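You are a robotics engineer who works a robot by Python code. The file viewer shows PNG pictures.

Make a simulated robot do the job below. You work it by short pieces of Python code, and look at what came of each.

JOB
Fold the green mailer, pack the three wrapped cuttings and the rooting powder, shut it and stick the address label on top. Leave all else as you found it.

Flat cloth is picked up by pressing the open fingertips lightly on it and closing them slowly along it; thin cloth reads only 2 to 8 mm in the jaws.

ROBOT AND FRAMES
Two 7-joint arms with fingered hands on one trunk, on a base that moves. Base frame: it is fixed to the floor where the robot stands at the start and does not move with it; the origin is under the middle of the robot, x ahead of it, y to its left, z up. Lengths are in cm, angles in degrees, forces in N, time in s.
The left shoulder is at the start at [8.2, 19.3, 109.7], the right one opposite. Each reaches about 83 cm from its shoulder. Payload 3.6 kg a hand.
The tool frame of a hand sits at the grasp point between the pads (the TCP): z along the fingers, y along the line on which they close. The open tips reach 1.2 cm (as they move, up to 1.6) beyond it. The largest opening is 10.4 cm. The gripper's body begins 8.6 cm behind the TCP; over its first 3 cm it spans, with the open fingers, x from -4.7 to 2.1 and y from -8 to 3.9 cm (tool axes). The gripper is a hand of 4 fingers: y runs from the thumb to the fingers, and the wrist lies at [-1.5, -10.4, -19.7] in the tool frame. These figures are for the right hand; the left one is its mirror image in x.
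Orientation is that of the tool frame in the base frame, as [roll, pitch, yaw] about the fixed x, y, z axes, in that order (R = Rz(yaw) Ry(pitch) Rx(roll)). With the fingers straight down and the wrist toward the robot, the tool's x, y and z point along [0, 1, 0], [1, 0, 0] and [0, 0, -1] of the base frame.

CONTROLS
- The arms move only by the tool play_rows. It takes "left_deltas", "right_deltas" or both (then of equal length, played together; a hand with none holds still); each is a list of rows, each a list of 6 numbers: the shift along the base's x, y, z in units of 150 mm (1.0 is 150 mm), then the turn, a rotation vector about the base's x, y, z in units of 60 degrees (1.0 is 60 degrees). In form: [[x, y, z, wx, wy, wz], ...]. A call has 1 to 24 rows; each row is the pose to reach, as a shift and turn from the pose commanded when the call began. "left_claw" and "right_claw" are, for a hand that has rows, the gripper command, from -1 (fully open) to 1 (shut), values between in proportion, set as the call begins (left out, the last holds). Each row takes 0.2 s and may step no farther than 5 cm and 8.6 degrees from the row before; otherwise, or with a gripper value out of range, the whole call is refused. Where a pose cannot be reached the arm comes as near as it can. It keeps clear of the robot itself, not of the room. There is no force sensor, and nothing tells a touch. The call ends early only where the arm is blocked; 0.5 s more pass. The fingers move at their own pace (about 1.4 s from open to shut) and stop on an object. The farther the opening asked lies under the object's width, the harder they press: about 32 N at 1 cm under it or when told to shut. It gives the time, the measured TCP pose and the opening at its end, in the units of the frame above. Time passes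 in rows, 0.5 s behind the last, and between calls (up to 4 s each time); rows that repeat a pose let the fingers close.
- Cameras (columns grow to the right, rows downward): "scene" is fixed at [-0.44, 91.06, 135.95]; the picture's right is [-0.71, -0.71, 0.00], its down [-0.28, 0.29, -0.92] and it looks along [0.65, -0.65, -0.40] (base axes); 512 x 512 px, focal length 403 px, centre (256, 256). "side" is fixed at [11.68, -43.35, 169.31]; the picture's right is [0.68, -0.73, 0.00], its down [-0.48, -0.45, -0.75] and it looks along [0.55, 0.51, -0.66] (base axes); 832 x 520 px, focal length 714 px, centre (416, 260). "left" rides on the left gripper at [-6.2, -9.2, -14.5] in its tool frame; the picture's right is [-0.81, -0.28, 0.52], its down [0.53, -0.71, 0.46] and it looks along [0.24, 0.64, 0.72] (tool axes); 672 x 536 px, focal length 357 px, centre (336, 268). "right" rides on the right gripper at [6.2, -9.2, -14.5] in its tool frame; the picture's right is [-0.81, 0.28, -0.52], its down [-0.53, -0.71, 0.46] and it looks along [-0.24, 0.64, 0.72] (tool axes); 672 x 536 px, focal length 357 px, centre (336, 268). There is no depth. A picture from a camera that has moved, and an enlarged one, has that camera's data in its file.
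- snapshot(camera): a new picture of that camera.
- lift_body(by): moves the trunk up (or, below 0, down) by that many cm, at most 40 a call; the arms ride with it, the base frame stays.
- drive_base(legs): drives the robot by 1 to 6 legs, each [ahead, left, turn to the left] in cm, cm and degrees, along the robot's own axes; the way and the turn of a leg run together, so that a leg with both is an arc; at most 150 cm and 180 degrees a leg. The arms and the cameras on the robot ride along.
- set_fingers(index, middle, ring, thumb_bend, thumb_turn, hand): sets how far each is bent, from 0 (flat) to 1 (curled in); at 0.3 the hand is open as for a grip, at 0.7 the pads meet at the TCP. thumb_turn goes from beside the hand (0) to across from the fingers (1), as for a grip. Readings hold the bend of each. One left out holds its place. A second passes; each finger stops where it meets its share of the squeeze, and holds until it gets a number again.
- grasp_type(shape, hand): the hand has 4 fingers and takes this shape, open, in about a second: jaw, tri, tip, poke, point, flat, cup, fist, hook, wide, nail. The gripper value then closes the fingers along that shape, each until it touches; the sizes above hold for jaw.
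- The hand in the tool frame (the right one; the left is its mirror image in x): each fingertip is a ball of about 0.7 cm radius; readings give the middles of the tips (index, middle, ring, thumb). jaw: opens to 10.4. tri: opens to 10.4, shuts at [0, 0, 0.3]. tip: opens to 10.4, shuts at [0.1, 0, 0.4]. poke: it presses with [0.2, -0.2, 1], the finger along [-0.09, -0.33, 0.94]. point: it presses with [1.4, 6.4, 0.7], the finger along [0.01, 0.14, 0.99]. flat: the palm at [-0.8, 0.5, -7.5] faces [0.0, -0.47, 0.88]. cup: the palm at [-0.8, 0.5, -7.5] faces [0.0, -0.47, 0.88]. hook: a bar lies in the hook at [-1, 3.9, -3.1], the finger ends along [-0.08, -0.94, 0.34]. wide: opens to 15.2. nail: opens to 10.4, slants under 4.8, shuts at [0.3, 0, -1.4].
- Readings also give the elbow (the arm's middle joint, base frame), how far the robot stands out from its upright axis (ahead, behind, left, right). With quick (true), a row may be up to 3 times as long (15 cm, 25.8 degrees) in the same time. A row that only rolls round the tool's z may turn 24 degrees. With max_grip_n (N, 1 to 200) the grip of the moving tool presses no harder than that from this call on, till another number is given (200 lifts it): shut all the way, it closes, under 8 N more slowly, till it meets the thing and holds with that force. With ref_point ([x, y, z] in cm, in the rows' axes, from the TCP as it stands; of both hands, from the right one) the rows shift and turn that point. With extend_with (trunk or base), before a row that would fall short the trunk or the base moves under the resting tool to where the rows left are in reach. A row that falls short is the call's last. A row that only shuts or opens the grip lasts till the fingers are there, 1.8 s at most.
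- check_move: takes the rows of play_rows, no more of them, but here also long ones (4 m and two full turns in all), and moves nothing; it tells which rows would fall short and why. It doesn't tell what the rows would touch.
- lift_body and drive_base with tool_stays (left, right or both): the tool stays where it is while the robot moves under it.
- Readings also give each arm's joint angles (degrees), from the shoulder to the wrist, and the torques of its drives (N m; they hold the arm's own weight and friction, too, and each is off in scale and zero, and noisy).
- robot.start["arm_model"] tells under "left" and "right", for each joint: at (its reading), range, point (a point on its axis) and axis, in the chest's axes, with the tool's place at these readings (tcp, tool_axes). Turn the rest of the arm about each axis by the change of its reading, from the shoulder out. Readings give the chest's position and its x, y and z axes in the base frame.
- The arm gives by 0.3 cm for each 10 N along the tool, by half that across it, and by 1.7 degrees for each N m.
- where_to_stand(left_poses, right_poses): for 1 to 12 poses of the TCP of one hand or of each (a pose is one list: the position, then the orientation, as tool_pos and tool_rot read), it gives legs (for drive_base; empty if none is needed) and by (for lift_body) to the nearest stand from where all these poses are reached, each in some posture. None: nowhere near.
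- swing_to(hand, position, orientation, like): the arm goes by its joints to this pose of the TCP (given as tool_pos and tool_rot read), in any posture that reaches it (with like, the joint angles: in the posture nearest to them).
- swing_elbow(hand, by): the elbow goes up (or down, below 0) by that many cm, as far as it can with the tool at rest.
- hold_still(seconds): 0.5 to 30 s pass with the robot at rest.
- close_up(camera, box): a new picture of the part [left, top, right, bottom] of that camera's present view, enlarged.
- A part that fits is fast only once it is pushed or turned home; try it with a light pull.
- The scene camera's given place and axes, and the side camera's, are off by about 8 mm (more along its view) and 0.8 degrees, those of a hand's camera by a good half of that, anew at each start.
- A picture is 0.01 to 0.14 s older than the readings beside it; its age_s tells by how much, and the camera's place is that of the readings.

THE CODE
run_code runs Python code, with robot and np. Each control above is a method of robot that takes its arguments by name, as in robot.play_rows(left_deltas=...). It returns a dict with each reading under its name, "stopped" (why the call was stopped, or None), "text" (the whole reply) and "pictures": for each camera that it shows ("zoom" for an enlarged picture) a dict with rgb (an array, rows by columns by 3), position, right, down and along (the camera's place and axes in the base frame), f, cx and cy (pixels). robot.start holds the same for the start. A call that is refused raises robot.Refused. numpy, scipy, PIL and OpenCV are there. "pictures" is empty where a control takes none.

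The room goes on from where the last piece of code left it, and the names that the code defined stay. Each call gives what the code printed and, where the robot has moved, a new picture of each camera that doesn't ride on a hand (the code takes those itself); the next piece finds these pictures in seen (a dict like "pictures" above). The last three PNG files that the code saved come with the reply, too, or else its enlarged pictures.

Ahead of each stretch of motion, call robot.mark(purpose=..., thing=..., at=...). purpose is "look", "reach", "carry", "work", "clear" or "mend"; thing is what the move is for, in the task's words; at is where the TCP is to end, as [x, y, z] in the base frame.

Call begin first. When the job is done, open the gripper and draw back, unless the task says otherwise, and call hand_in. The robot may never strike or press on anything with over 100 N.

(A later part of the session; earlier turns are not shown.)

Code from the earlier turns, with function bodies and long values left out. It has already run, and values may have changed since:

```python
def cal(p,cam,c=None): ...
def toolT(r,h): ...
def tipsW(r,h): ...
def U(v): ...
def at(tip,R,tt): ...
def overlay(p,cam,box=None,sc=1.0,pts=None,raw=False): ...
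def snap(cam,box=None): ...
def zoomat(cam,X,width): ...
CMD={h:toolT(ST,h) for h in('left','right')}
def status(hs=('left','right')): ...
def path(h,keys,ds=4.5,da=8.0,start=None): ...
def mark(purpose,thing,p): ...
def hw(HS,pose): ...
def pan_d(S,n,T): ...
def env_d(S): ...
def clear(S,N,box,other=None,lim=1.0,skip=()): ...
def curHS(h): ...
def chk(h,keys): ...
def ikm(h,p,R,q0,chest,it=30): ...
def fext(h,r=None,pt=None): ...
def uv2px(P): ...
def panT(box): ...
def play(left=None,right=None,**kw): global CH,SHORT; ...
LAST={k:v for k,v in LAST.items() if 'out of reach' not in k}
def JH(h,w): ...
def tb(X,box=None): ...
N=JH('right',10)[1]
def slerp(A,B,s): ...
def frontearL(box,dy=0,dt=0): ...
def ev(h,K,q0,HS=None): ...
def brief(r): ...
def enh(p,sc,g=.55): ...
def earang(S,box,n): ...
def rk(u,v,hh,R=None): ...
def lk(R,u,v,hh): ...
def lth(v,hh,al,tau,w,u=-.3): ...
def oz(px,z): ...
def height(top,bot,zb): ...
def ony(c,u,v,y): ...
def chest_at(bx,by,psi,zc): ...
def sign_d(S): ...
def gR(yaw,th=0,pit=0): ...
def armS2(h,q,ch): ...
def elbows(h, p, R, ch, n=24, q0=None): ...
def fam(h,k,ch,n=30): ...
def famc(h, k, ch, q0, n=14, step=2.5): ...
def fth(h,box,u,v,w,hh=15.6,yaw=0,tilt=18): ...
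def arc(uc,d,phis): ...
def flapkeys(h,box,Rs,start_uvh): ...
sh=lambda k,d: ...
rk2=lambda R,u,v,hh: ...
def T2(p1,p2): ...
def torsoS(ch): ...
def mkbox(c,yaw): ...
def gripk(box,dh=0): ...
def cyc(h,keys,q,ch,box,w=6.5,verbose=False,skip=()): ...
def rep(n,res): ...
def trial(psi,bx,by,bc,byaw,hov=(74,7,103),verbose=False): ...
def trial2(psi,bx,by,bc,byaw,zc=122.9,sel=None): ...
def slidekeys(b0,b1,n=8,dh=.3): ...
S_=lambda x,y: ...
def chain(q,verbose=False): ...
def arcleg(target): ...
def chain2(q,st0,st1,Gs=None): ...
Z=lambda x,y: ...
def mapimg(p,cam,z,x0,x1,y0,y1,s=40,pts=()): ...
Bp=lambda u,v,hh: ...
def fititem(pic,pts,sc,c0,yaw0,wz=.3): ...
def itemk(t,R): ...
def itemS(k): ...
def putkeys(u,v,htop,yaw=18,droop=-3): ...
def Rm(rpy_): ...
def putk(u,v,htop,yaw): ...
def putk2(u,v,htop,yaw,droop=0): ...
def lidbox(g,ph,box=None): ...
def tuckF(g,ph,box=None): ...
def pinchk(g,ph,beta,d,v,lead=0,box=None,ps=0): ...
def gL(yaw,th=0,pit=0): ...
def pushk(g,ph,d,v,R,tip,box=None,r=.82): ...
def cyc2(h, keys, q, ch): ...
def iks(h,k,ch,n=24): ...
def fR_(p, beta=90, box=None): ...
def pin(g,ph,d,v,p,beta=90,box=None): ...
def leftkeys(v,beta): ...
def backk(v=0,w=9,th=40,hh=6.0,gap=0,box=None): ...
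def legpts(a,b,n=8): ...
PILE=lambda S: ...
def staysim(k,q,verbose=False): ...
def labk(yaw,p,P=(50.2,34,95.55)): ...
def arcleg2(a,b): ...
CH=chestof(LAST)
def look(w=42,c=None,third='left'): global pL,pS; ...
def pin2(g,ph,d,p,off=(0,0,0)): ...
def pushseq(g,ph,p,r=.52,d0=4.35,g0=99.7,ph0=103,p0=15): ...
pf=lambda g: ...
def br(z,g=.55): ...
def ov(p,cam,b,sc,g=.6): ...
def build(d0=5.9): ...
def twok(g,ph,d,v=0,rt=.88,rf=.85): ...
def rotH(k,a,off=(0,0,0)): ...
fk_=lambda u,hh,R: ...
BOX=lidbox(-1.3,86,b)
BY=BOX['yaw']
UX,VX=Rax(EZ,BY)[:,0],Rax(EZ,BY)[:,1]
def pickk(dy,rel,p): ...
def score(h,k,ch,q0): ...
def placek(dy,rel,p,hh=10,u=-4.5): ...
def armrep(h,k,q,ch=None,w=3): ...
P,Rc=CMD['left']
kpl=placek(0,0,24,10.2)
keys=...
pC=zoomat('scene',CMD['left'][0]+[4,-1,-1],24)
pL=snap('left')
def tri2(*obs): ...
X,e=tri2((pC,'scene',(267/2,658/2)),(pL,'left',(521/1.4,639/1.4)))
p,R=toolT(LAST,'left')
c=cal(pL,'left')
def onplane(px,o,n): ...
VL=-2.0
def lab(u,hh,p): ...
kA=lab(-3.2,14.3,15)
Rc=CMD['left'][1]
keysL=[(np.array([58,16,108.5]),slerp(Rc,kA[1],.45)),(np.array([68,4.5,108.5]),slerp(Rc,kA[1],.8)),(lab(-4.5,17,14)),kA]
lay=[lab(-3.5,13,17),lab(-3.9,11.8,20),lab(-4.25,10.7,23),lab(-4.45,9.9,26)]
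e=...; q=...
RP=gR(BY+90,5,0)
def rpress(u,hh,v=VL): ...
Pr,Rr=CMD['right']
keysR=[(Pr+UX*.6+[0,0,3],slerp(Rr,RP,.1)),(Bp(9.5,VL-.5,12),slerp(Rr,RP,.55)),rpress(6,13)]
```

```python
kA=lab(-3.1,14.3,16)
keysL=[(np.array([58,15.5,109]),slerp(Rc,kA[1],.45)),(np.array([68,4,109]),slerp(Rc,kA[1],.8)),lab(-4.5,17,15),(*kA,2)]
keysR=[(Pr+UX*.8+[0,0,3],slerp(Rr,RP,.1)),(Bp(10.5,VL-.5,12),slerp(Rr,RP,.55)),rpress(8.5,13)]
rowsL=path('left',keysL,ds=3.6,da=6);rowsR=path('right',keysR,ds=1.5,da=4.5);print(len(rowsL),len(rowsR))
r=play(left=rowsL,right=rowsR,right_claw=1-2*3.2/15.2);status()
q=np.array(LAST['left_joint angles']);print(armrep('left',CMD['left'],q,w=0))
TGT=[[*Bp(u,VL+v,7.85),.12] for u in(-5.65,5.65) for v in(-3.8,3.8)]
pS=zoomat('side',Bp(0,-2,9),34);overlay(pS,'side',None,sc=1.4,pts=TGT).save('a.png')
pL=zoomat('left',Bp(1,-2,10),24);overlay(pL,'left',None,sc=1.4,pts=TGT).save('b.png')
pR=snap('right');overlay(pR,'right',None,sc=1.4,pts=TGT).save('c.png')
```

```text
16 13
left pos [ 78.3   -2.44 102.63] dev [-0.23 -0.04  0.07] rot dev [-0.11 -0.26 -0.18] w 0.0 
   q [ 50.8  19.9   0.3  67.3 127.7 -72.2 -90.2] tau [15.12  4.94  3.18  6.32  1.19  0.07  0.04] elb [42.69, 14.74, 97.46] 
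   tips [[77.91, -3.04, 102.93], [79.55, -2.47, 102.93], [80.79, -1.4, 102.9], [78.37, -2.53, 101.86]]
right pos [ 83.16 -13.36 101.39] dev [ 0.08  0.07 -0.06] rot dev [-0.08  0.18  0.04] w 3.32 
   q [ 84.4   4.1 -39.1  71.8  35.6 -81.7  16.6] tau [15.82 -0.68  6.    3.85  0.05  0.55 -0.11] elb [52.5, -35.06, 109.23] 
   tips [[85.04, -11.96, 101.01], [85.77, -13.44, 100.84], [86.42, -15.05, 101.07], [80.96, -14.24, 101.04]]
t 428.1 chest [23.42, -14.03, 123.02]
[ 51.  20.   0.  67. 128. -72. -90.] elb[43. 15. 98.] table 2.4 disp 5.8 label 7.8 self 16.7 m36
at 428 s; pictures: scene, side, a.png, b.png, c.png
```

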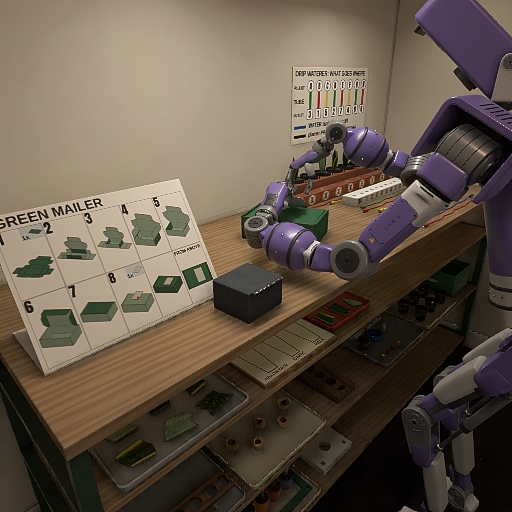

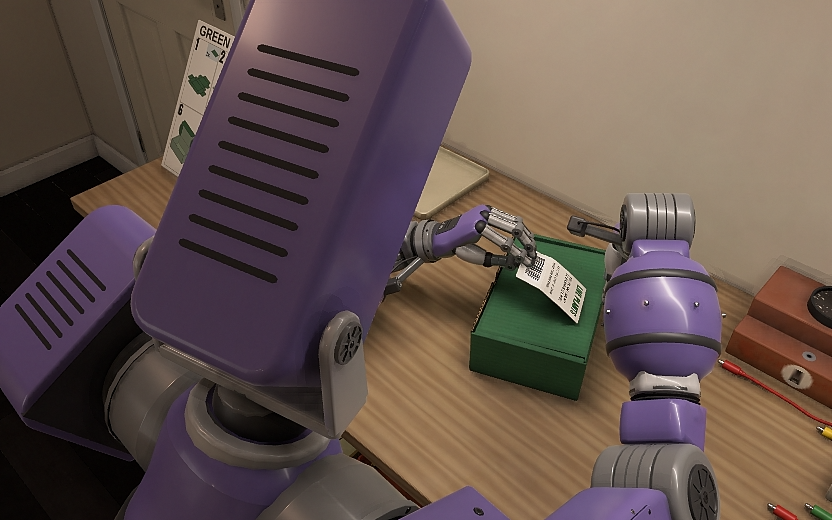

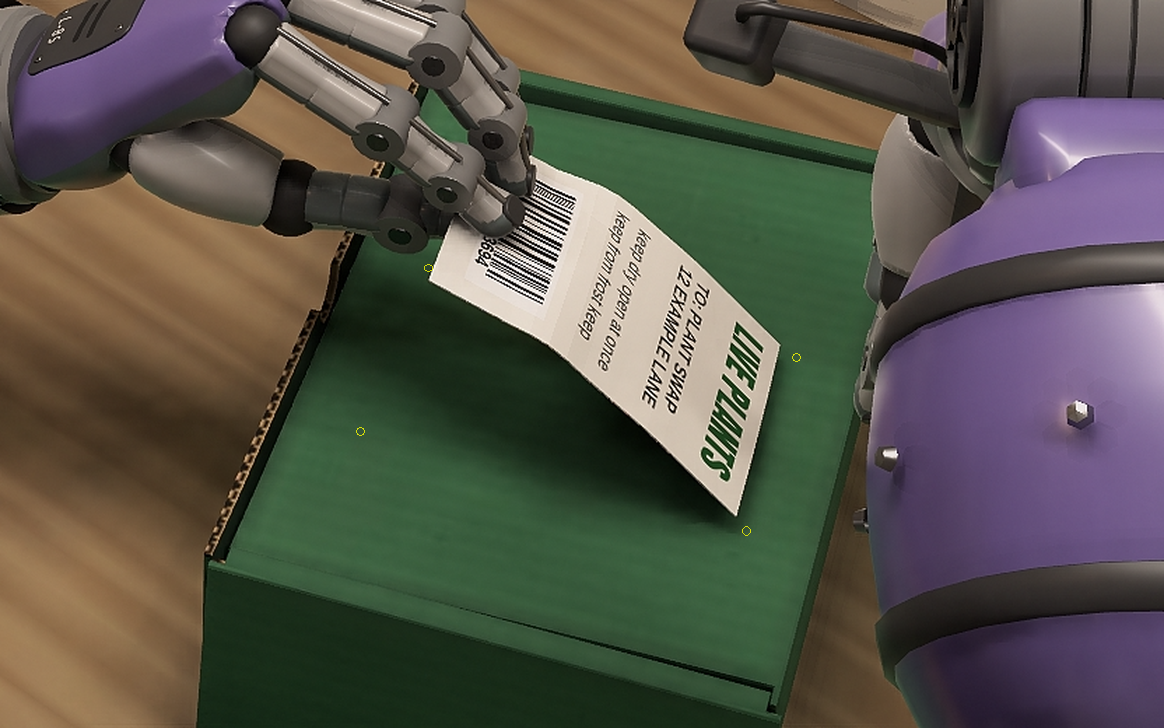

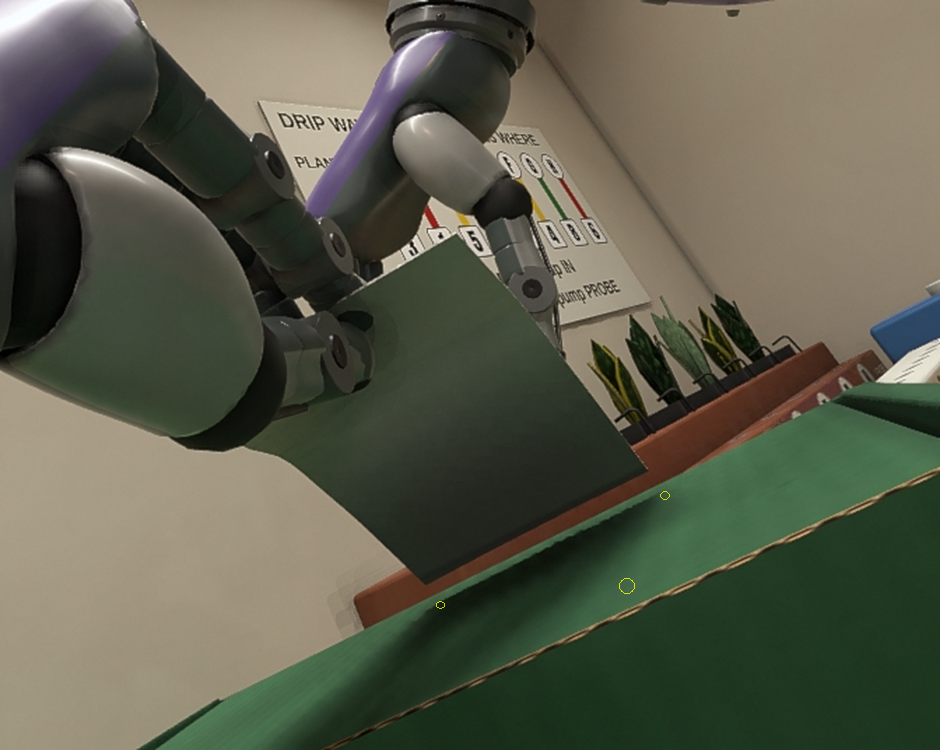

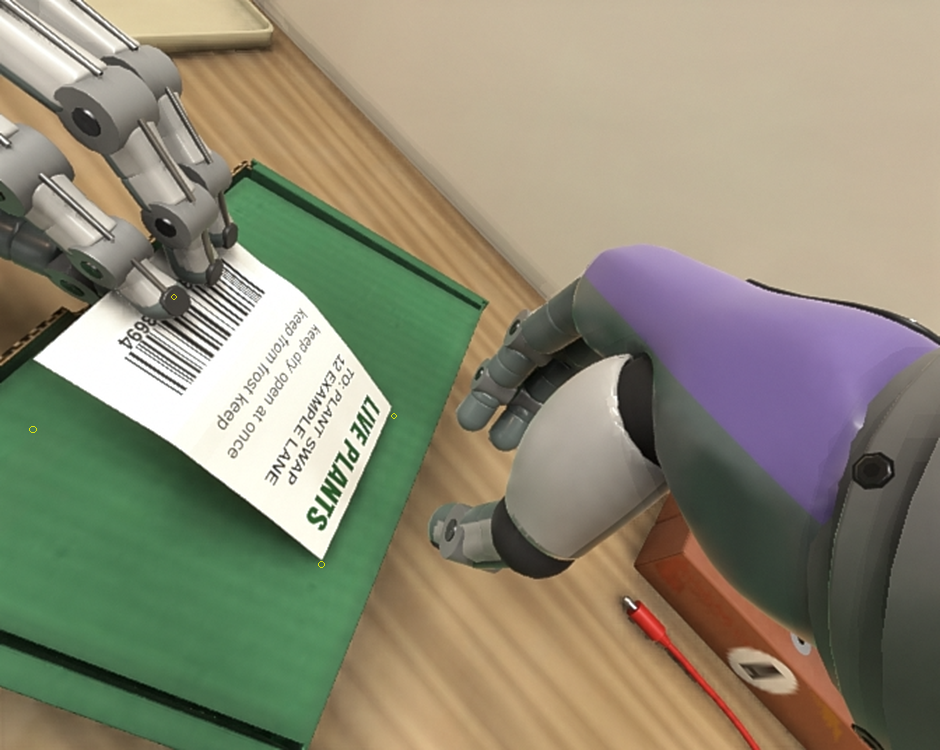

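```python
lay=[lab(-3.1,13.6,16.5),lab(-3.45,12.8,18),lab(-4.0,11.8,20.5),lab(-4.4,10.7,23.5),lab(-4.55,9.8,26)]
rowsR=path('right',[(*rpress(6.5,12.3),2),(*rpress(3.5,10.3),3)])
r=play(left=lay,right=rowsR);status();print(fext('left')[0]);print(armrep('left',CMD['left'],np.array(LAST['left_joint angles']),w=0))
def lookL():
    global pS,pL,pR
    pS=zoomat('side',Bp(0,-2,9),34);overlay(pS,'side',None,sc=1.4,pts=TGT).save('a.png')
    pL=zoomat('left',Bp(0,-2,9),20);enh(pL,1.4,.7).save('b.png')
    pR=snap('right');overlay(pR,'right',None,sc=1.4,pts=TGT).save('c.png')
lookL()
```

```text
left pos [77.81 -1.1  98.03] dev [-0.19 -0.   -0.08] rot dev [-0.22  0.02 -0.18] w 0.0 
   q [ 49.8  24.4  -3.5  66.6 123.9 -71.4 -89.6] tau [15.49  5.57  4.1   5.86  1.3  -0.03  0.03] elb [42.09, 17.05, 97.96] 
   tips [[77.44, -1.74, 98.26], [79.08, -1.17, 98.23], [80.32, -0.1, 98.28], [77.83, -1.07, 97.25]]
right pos [81.15 -8.93 98.74] dev [-0.05 -0.13 -0.01] rot dev [-0.04  0.09  0.03] w 3.32 
   q [ 81.7   1.1 -43.8  73.5  32.1 -79.8  22.5] tau [15.19 -1.78  6.22  3.79  0.01  0.55 -0.11] elb [52.07, -33.17, 107.54] 
   tips [[83.03, -7.53, 98.37], [83.76, -9.01, 98.19], [84.41, -10.62, 98.42], [78.95, -9.81, 98.38]]
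t 429.6 chest [23.42, -14.02, 122.98]
[ 0.05 -0.99  0.06]
[ 50.  24.  -4.  67. 124. -71. -90.] elb[42. 17. 98.] table 2.2 disp 3.8 label 5.7 self 17.6 m40
at 430 s; pictures: scene, side, a.png, b.png, c.png
```

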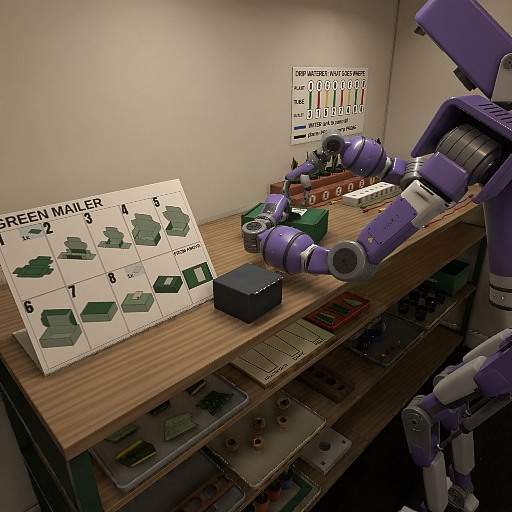

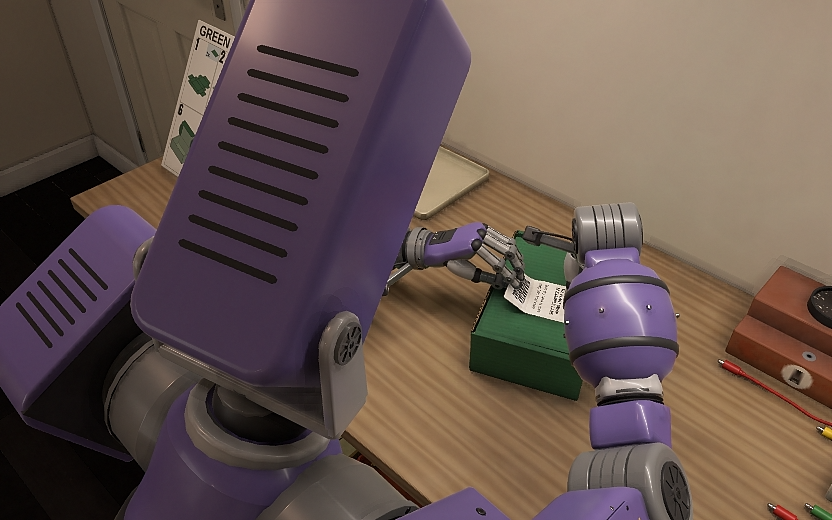

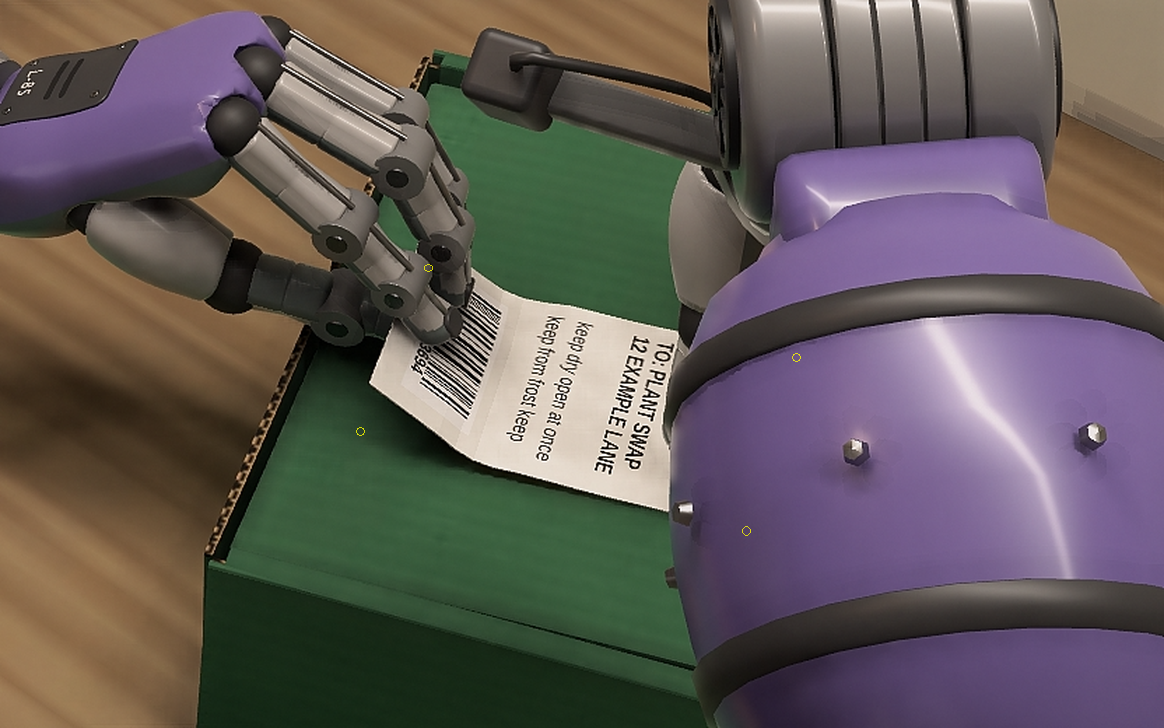

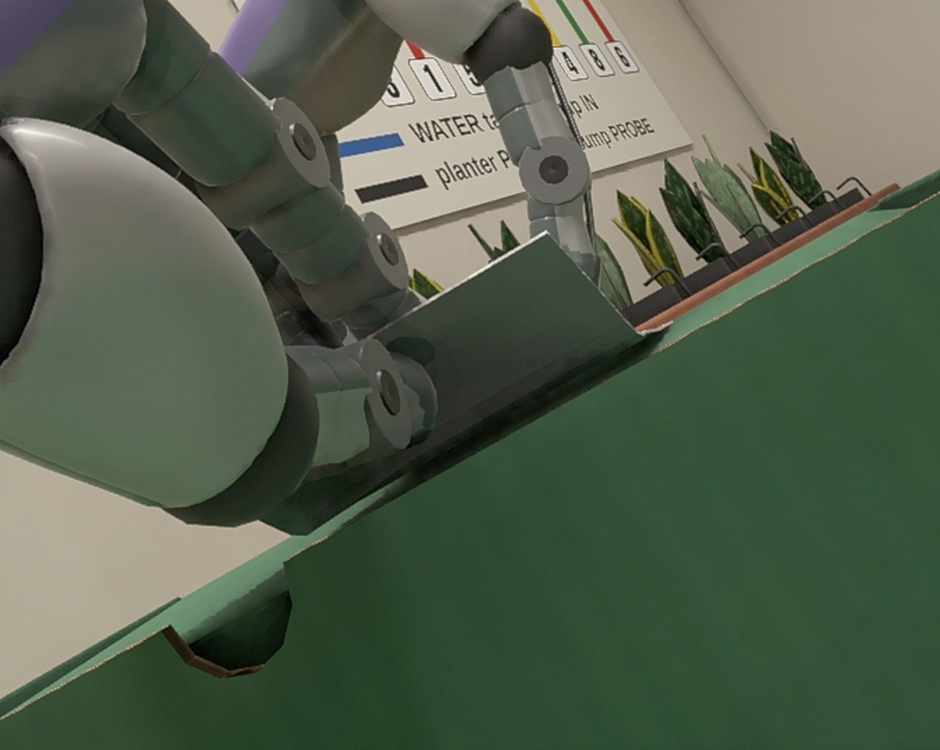

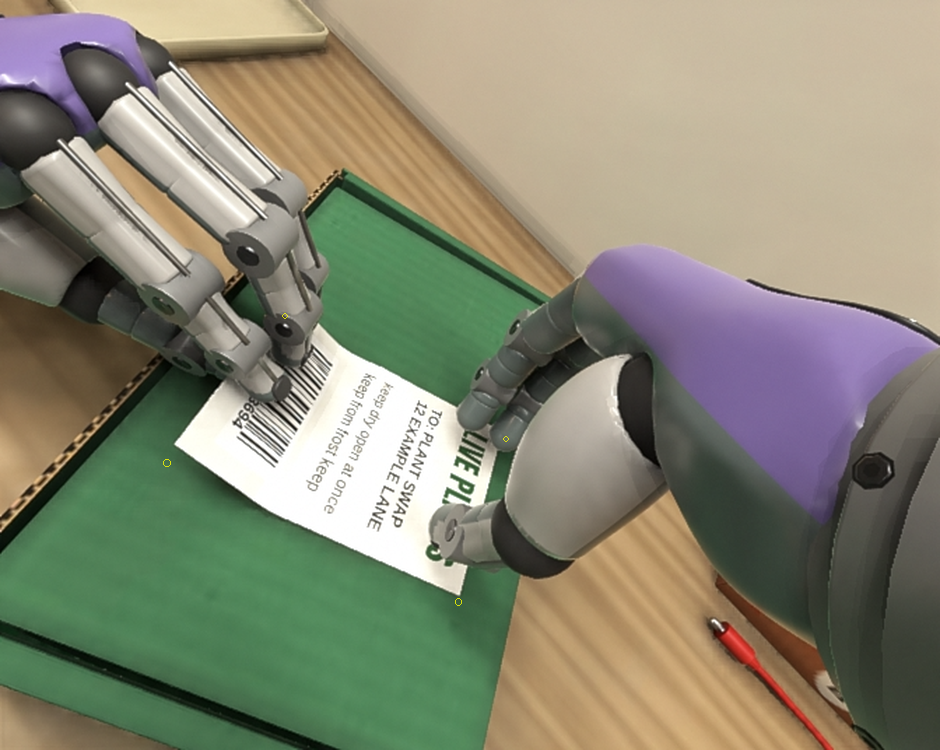

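```python
mark('work','address label: press it on',rpress(2.6,8.4)[0])
r=play(right=path('right',[(*rpress(2.7,9.2),1),(*rpress(2.6,8.4),2)]));status(('right',));print(fext('right')[0],tb(tipsW(LAST,'right')))
lookL()
```

```text
right pos [81.01 -8.02 97.19] dev [ 0.15 -0.05  0.34] rot dev [-0.07 -0.35  0.1 ] w 3.37 
   q [ 80.3   0.1 -44.7  72.7  30.5 -77.8  23. ] tau [11.19 -1.33  2.9   2.69  0.39 -0.1  -0.04] elb [51.64, -32.5, 107.03] 
   tips [[82.89, -6.62, 96.83], [83.41, -8.23, 96.77], [84.27, -9.7, 96.9], [78.81, -8.9, 96.82]]
t 430.5 chest [23.37, -14.03, 123.0]
[-1.67 -2.57 13.74] [[ 2.16  0.39  8.81]
 [ 3.85  0.27  8.75]
 [ 5.53  0.51  8.88]
 [ 2.73 -4.25  8.8 ]]
at 430 s; pictures: scene, side, a.png, b.png, c.png
```

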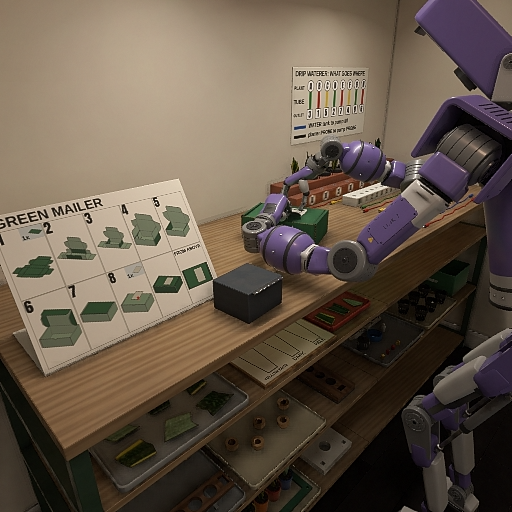

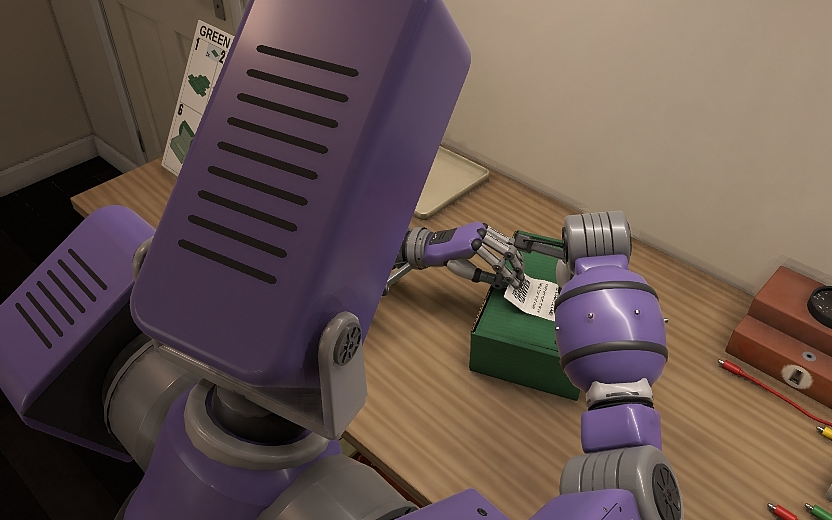

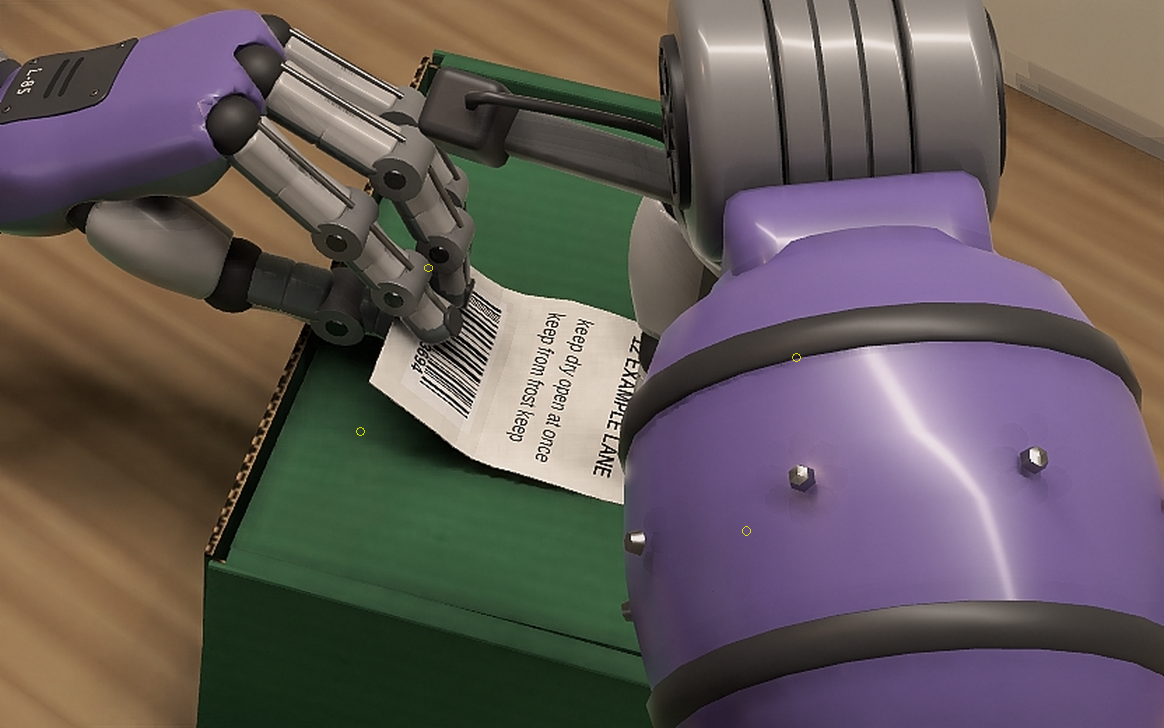

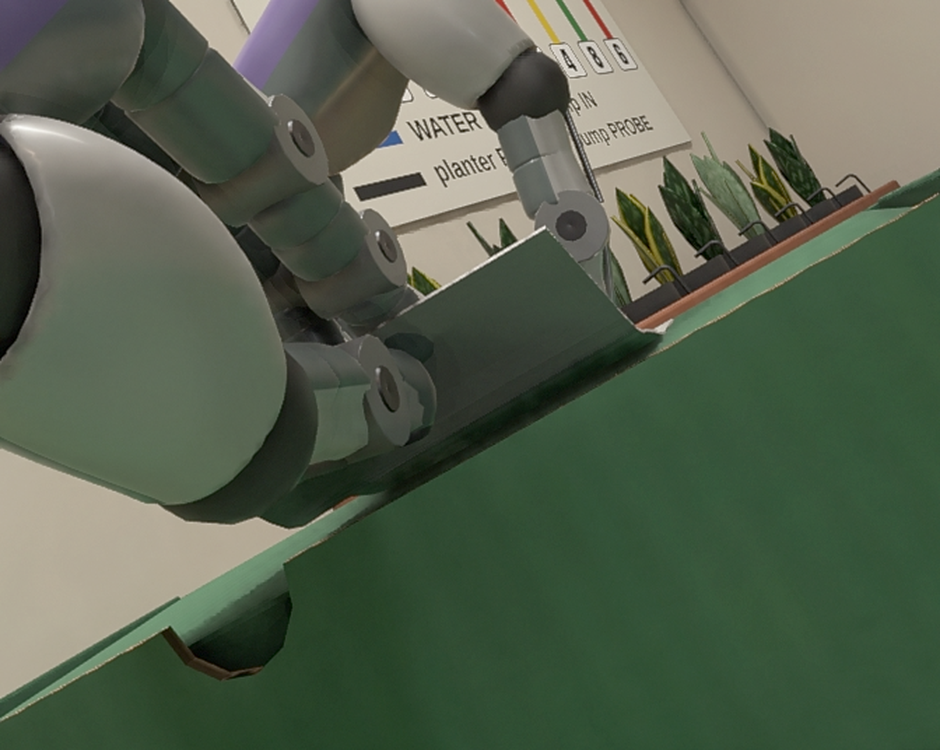

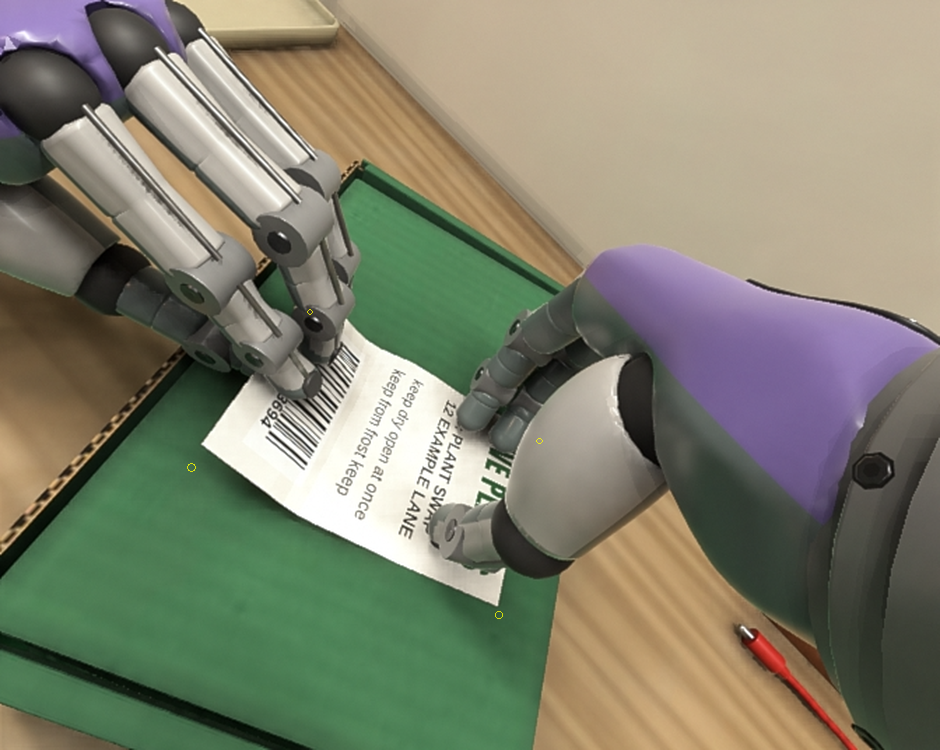

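```python
print(CMD)
status()
```

```text
{'left': (array([78.  , -1.1 , 98.11]), array([[ 0.93,  0.17,  0.34],
       [ 0.38, -0.41, -0.83],
       [ 0.  ,  0.9 , -0.44]])), 'right': (array([80.86, -7.97, 96.85]), array([[-0.38,  0.93, -0.03],
       [ 0.92,  0.38,  0.08],
       [ 0.09,  0.  , -1.  ]]))}
left pos [77.8  -1.09 98.08] dev [-0.2   0.01 -0.03] rot dev [-0.19 -0.08  0.02] w 0.0 
   q [ 49.9  24.4  -3.5  66.5 123.9 -71.4 -89.6] tau [14.85  4.66  4.28  5.7   1.42 -0.08 -0.02] elb [42.09, 17.05, 97.96] 
   tips [[77.43, -1.73, 98.31], [78.9, -1.19, 98.29], [80.31, -0.08, 98.34], [77.82, -1.06, 97.3]]
right pos [81.01 -8.02 97.19] dev [ 0.15 -0.05  0.34] rot dev [-0.07 -0.35  0.1 ] w 3.37 
   q [ 80.3   0.1 -44.7  72.7  30.5 -77.8  23. ] tau [11.19 -1.33  2.9   2.69  0.39 -0.1  -0.04] elb [51.64, -32.5, 107.03] 
   tips [[82.89, -6.62, 96.83], [83.41, -8.23, 96.77], [84.27, -9.7, 96.9], [78.81, -8.9, 96.82]]
t 430.5 chest [23.37, -14.03, 123.0]
at 430 s; pictures: none, as the robot has not moved
```

```python
lookL()
print(LAST['left_fingertips'], LAST['right_fingertips'])
for t in tipsW(LAST,'left'): print('L',tb(t))
for t in tipsW(LAST,'right'): print('R',tb(t))
print(BOX, UX, VX, TGT)
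```

```text
[[-0.58, 0.4, 0.31], [0.98, 0.41, 0.37], [2.7, 0.24, -0.1], [0.03, -0.71, 0.32]] [[0.55, 2.27, 0.42], [-1.14, 2.14, 0.34], [-2.81, 2.38, 0.07], [-0.01, -2.37, 0.36]]
L [[-4.43 -2.81 10.29]]
L [[-4.37 -1.25 10.27]]
L [[-4.87  0.46 10.32]]
L [[-4.91 -2.21  9.28]]
R [[2.16 0.39 8.81]]
R [[3.85 0.27 8.75]]
R [[5.53 0.51 8.88]]
R [[ 2.73 -4.25  8.8 ]]
{'c': array([81.71, -4.77]), 'yaw': np.float64(-67.82415044807617), 'a': {'base': 0, 'F': np.float64(87.44375264362353), 'B': np.float64(90.97678887846668), 'eFL': 90, 'eFR': 90, 'eBL': 90, 'eBR': 90, 'lid': np.float64(90.32321112153333), 'fL': 86, 'fR': 88, 'tuck': 86, 'oL': 90, 'sL': 92, 'iL': 88, 'oR': 90, 'sR': 92, 'iR': 88}} [ 0.38 -0.93  0.  ] [0.93 0.38 0.  ] [[np.float64(74.20991504819783), np.float64(-1.7267944670988546), np.float64(95.86999999999999), 0.12], [np.float64(81.247741256693), np.float64(1.1418292898651652), np.float64(95.86999999999999), 0.12], [np.float64(78.47510563421012), np.float64(-12.190930803414055), np.float64(95.86999999999999), 0.12], [np.float64(85.5129318427053), np.float64(-9.322307046450035), np.float64(95.86999999999999), 0.12]]
at 430 s; pictures: a.png, b.png, c.png
```

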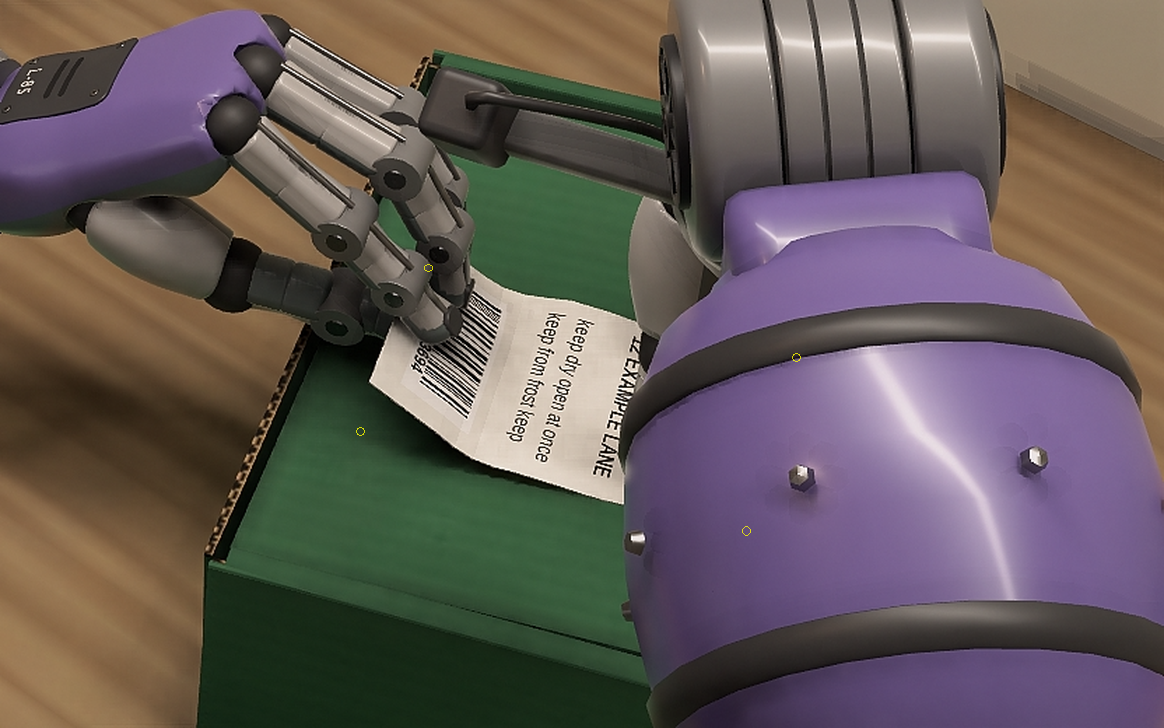

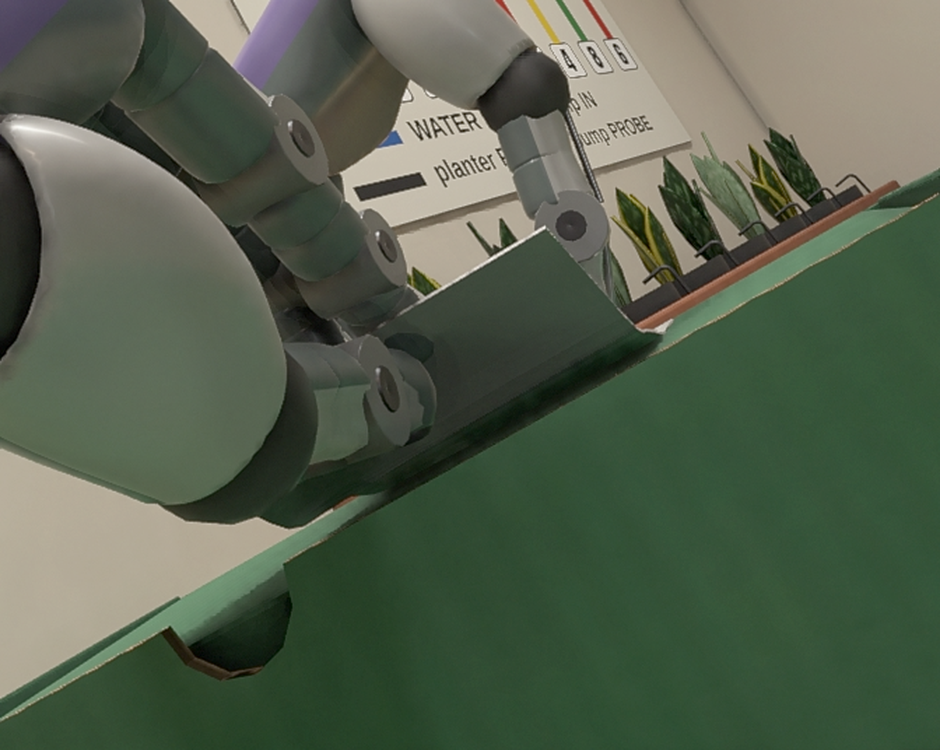

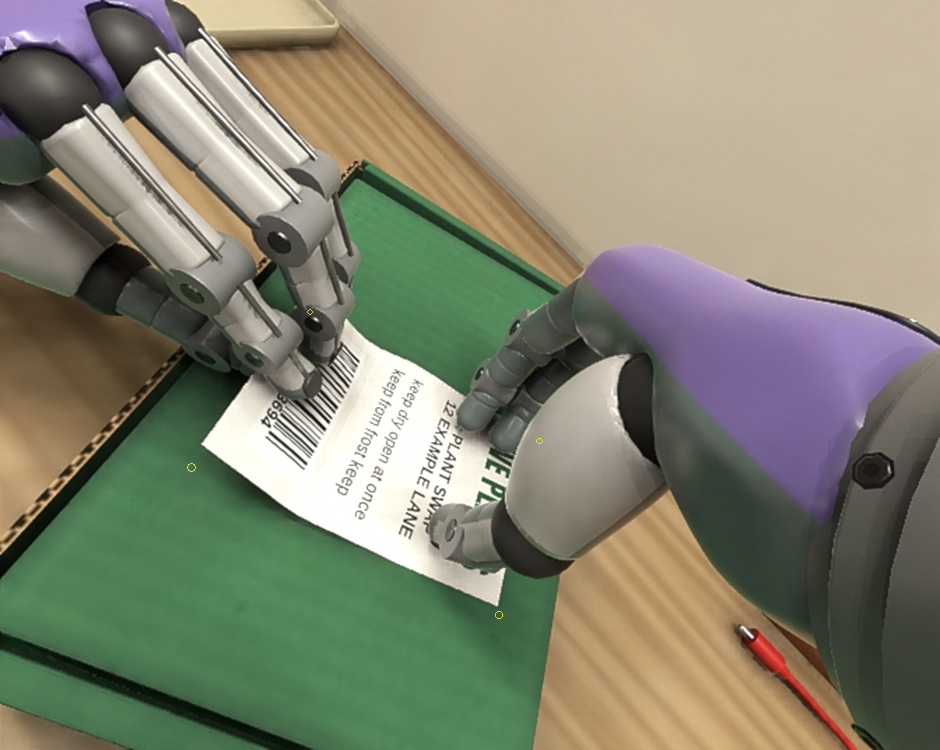

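```python
qL=np.array(LAST['left_joint angles'])
T=panT(BOX)
def bclear(h,k,w):
    S=hw(JH(h,w),k)
    return {n:round(float(pan_d(S,n,T)[0].min()),2) for n in('lid','F','sL','sR')}
print('now',bclear('left',CMD['left'],0))
for u,hh,p,w in [(-4.9,10.2,26,1.4),(-6,10.6,26,1.4),(-8,11.3,27,1.4),(-9.5,12.5,29,1.4),(-12,15,33,5),(-15,20,40,10.4)]:
    k=lab(u,hh,p);q,e,P=ikm('left',k[0],k[1],qL,CH);qL=q
    print(u,hh,p,w,k[0].round(1),bclear('left',k,w),armrep('left',k,q,w=w),'e%.2f'%e)
```

```text
now {'lid': 0.97, 'F': 1.16, 'sL': 10.58, 'sR': 8.36}
-4.9 10.2 26 1.4 [77.9 -0.8 98.5] {'lid': 0.67, 'F': 0.81, 'sL': 10.85, 'sR': 8.33} [ 50.  25.  -3.  67. 124. -71. -89.] elb[42. 17. 98.] table 2.5 disp 3.6 label 5.5 self 17.7 m40 e0.00
-6 10.6 26 1.4 [77.5  0.2 98.9] {'lid': 1.09, 'F': 1.12, 'sL': 10.98, 'sR': 8.46} [ 49.  26.  -3.  68. 124. -72. -88.] elb[42. 18. 98.] table 2.8 disp 2.8 label 4.6 self 18.0 m40 e0.03
-8 11.3 27 1.4 [76.7  2.1 99.6] {'lid': 2.01, 'F': 1.6, 'sL': 11.24, 'sR': 9.05} [ 48.  29.  -2.  70. 125. -72. -86.] elb[41. 19. 99.] table 3.6 disp 1.4 label 3.0 self 18.6 m39 e0.00
-9.5 12.5 29 1.4 [ 76.1   3.5 100.8] {'lid': 3.81, 'F': 3.2, 'sL': 11.82, 'sR': 9.68} [ 48.  31.  -1.  73. 125. -72. -83.] elb[41. 21. 99.] table 4.9 disp 0.8 label 2.3 self 19.2 m39 e0.00
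-12 15 33 5 [ 75.2   5.8 103.3] {'lid': 6.78, 'F': 6.0, 'sL': 14.14, 'sR': 11.22} [ 47.  37.  -1.  78. 124. -72. -76.] elb[ 40.  23. 101.] table 7.4 disp 1.2 label 2.2 self 20.3 m40 e0.01
-15 20 40 10.4 [ 74.1   8.5 108.4] {'lid': 13.2, 'F': 12.4, 'sL': 18.55, 'sR': 15.9} [ 51.  46.  -1.  84. 123. -72. -65.] elb[ 40.  27. 104.] table 11.3 disp 5.7 label 5.1 self 21.9 m41 e0.03
at 430 s; pictures: none, as the robot has not moved
```

```python
qL=np.array(LAST['left_joint angles'])
SR=hw(curHS('right'),CMD['right']);AR=armS2('right',np.array(LAST['right_joint angles']),CH)
def hh_clear(k,q,w,kr=None):
    S=np.vstack([hw(JH('left',w),k),armS2('left',q,CH)]);B=np.vstack([hw(curHS('right'),kr or CMD['right']),AR])
    return (np.linalg.norm(S[:,None,:3]-B[None,:,:3],axis=-1)-S[:,3:4]-B[None,:,3]).min()
KL=[(lab(-4.8,10.2,26.5),1.4),(lab(-5.8,10.7,28),1.4),(lab(-7.0,11.5,31),1.4),(lab(-8.2,13.2,35),1.4),(lab(-10.5,16.5,40),4),((np.array([72.5,9.,109.]),gR(-60,0,45)),8),((np.array([67.,15.,113.]),gR(-48,0,42)),10.4)]
for k,w in KL:
    q,e,P=ikm('left',k[0],k[1],qL,CH);qL=q
    print(k[0].round(1),w,bclear('left',k,w),armrep('left',k,q,w=w),'e%.2f'%e,'hh %.1f'%hh_clear(k,q,w),'sign %.1f'%env_d(np.vstack([hw(JH('left',w),k),armS2('left',q,CH)]))['sign'].min())
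print('hh at end w/ right at -3.5',hh_clear(k,q,w,rpress(-3.6,10)))
print(chk('left',[k for k,w in KL]))
```

```text
[77.9 -0.9 98.5] 1.4 {'lid': 0.67, 'F': 0.87, 'sL': 10.85, 'sR': 8.34} [ 50.  25.  -4.  67. 123. -71. -89.] elb[42. 17. 98.] table 2.7 disp 3.7 label 5.6 self 17.7 m41 e0.01 hh 4.9 sign 11.6
[77.5  0.  99. ] 1.4 {'lid': 1.21, 'F': 1.3, 'sL': 11.01, 'sR': 8.48} [ 49.  27.  -4.  70. 123. -70. -86.] elb[42. 18. 98.] table 3.4 disp 2.9 label 4.7 self 18.2 m41 e0.00 hh 5.9 sign 10.7
[77.1  1.1 99.8] 1.4 {'lid': 2.06, 'F': 1.88, 'sL': 11.3, 'sR': 8.91} [ 49.  30.  -4.  73. 122. -70. -83.] elb[41. 20. 99.] table 4.8 disp 2.3 label 3.8 self 18.8 m42 e0.00 hh 6.9 sign 9.8
[ 76.6   2.2 101.5] 1.4 {'lid': 4.0, 'F': 3.6, 'sL': 12.06, 'sR': 9.74} [ 49.  34.  -5.  77. 120. -68. -77.] elb[ 41.  22. 100.] table 6.6 disp 2.3 label 3.6 self 19.6 m44 e0.00 hh 7.6 sign 9.3
[ 75.8   4.3 104.9] 4 {'lid': 7.34, 'F': 6.71, 'sL': 14.58, 'sR': 11.51} [ 51.  40.  -5.  83. 119. -68. -68.] elb[ 41.  24. 102.] table 9.1 disp 3.9 label 4.3 self 20.8 m45 e0.01 hh 8.6 sign 9.1
[ 72.5   9.  109. ] 8 {'lid': 14.4, 'F': 13.63, 'sL': 19.88, 'sR': 16.02} [ 42.  52.   2.  97. 118. -61. -56.] elb[ 36.  29. 105.] table 13.7 disp 8.2 label 7.4 self 23.0 m46 e0.00 hh 10.3 sign 13.1
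[ 67.  15. 113.] 10.4 {'lid': 23.57, 'F': 22.81, 'sL': 27.49, 'sR': 23.64} [ 15.  61.  30. 112. 118. -54. -43.] elb[ 28.  33. 108.] table 20.1 disp 14.8 label 13.5 self 24.9 m32 e0.00 hh 16.3 sign 19.4
hh at end w/ right at -3.5 10.387474976409905
every row is in reach
at 430 s; pictures: scene, side
```

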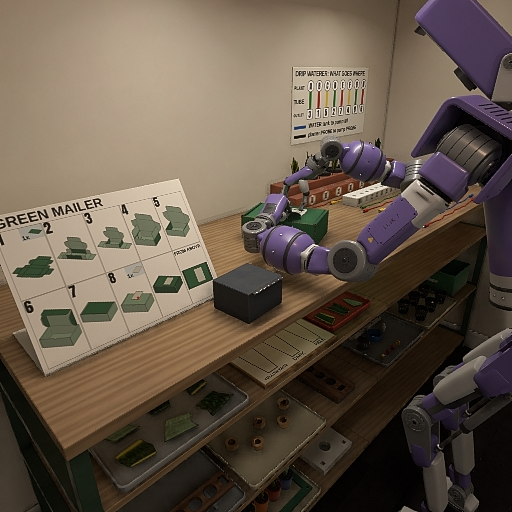

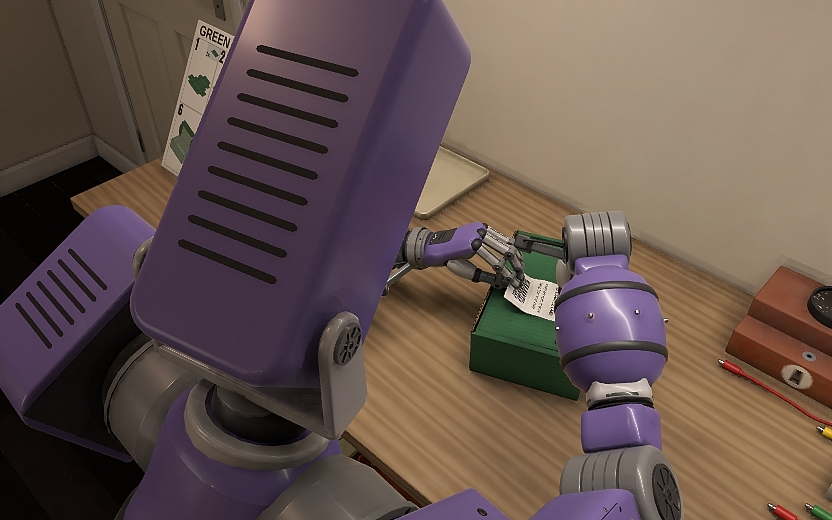

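```python
mark('clear','address label',KL[3][0][0])
rows=path('left',[(*KL[0][0],2),(*KL[1][0],2),(*KL[2][0],2),(*KL[3][0],1)])
r=play(left=rows,left_claw=1-2*1.4/10.4)
status();print(fext('left')[0],fext('right')[0])
lookL()
```

```text
left pos [ 76.58   2.23 101.54] dev [-0.06 -0.01 -0.  ] rot dev [-0.04  0.09 -0.18] w 1.77 
   q [ 49.4  33.4  -4.5  77.8 119.6 -68.6 -76. ] tau [15.27  6.26  6.06  5.15  1.47  0.11 -0.04] elb [41.2, 21.57, 99.71] 
   tips [[76.54, 0.9, 102.37], [78.07, 1.59, 102.52], [79.42, 2.45, 102.68], [76.19, 3.0, 99.87]]
right pos [80.91 -7.92 97.29] dev [0.05 0.05 0.44] rot dev [-0.02 -0.22  0.21] w 3.24 
   q [ 80.3   0.2 -44.7  72.8  30.6 -77.9  23.1] tau [12.   -0.58  3.44  2.14 -0.27 -0.1  -0.14] elb [51.54, -32.72, 107.15] 
   tips [[82.79, -6.52, 96.93], [83.31, -8.13, 96.86], [84.18, -9.6, 96.99], [78.6, -8.82, 97.03]]
t 432.3 chest [23.42, -14.04, 123.06]
[ 0.41 -0.64 -0.71] [-3.59 -0.94 13.43]
at 433 s; pictures: scene, side, a.png, b.png, c.png
```

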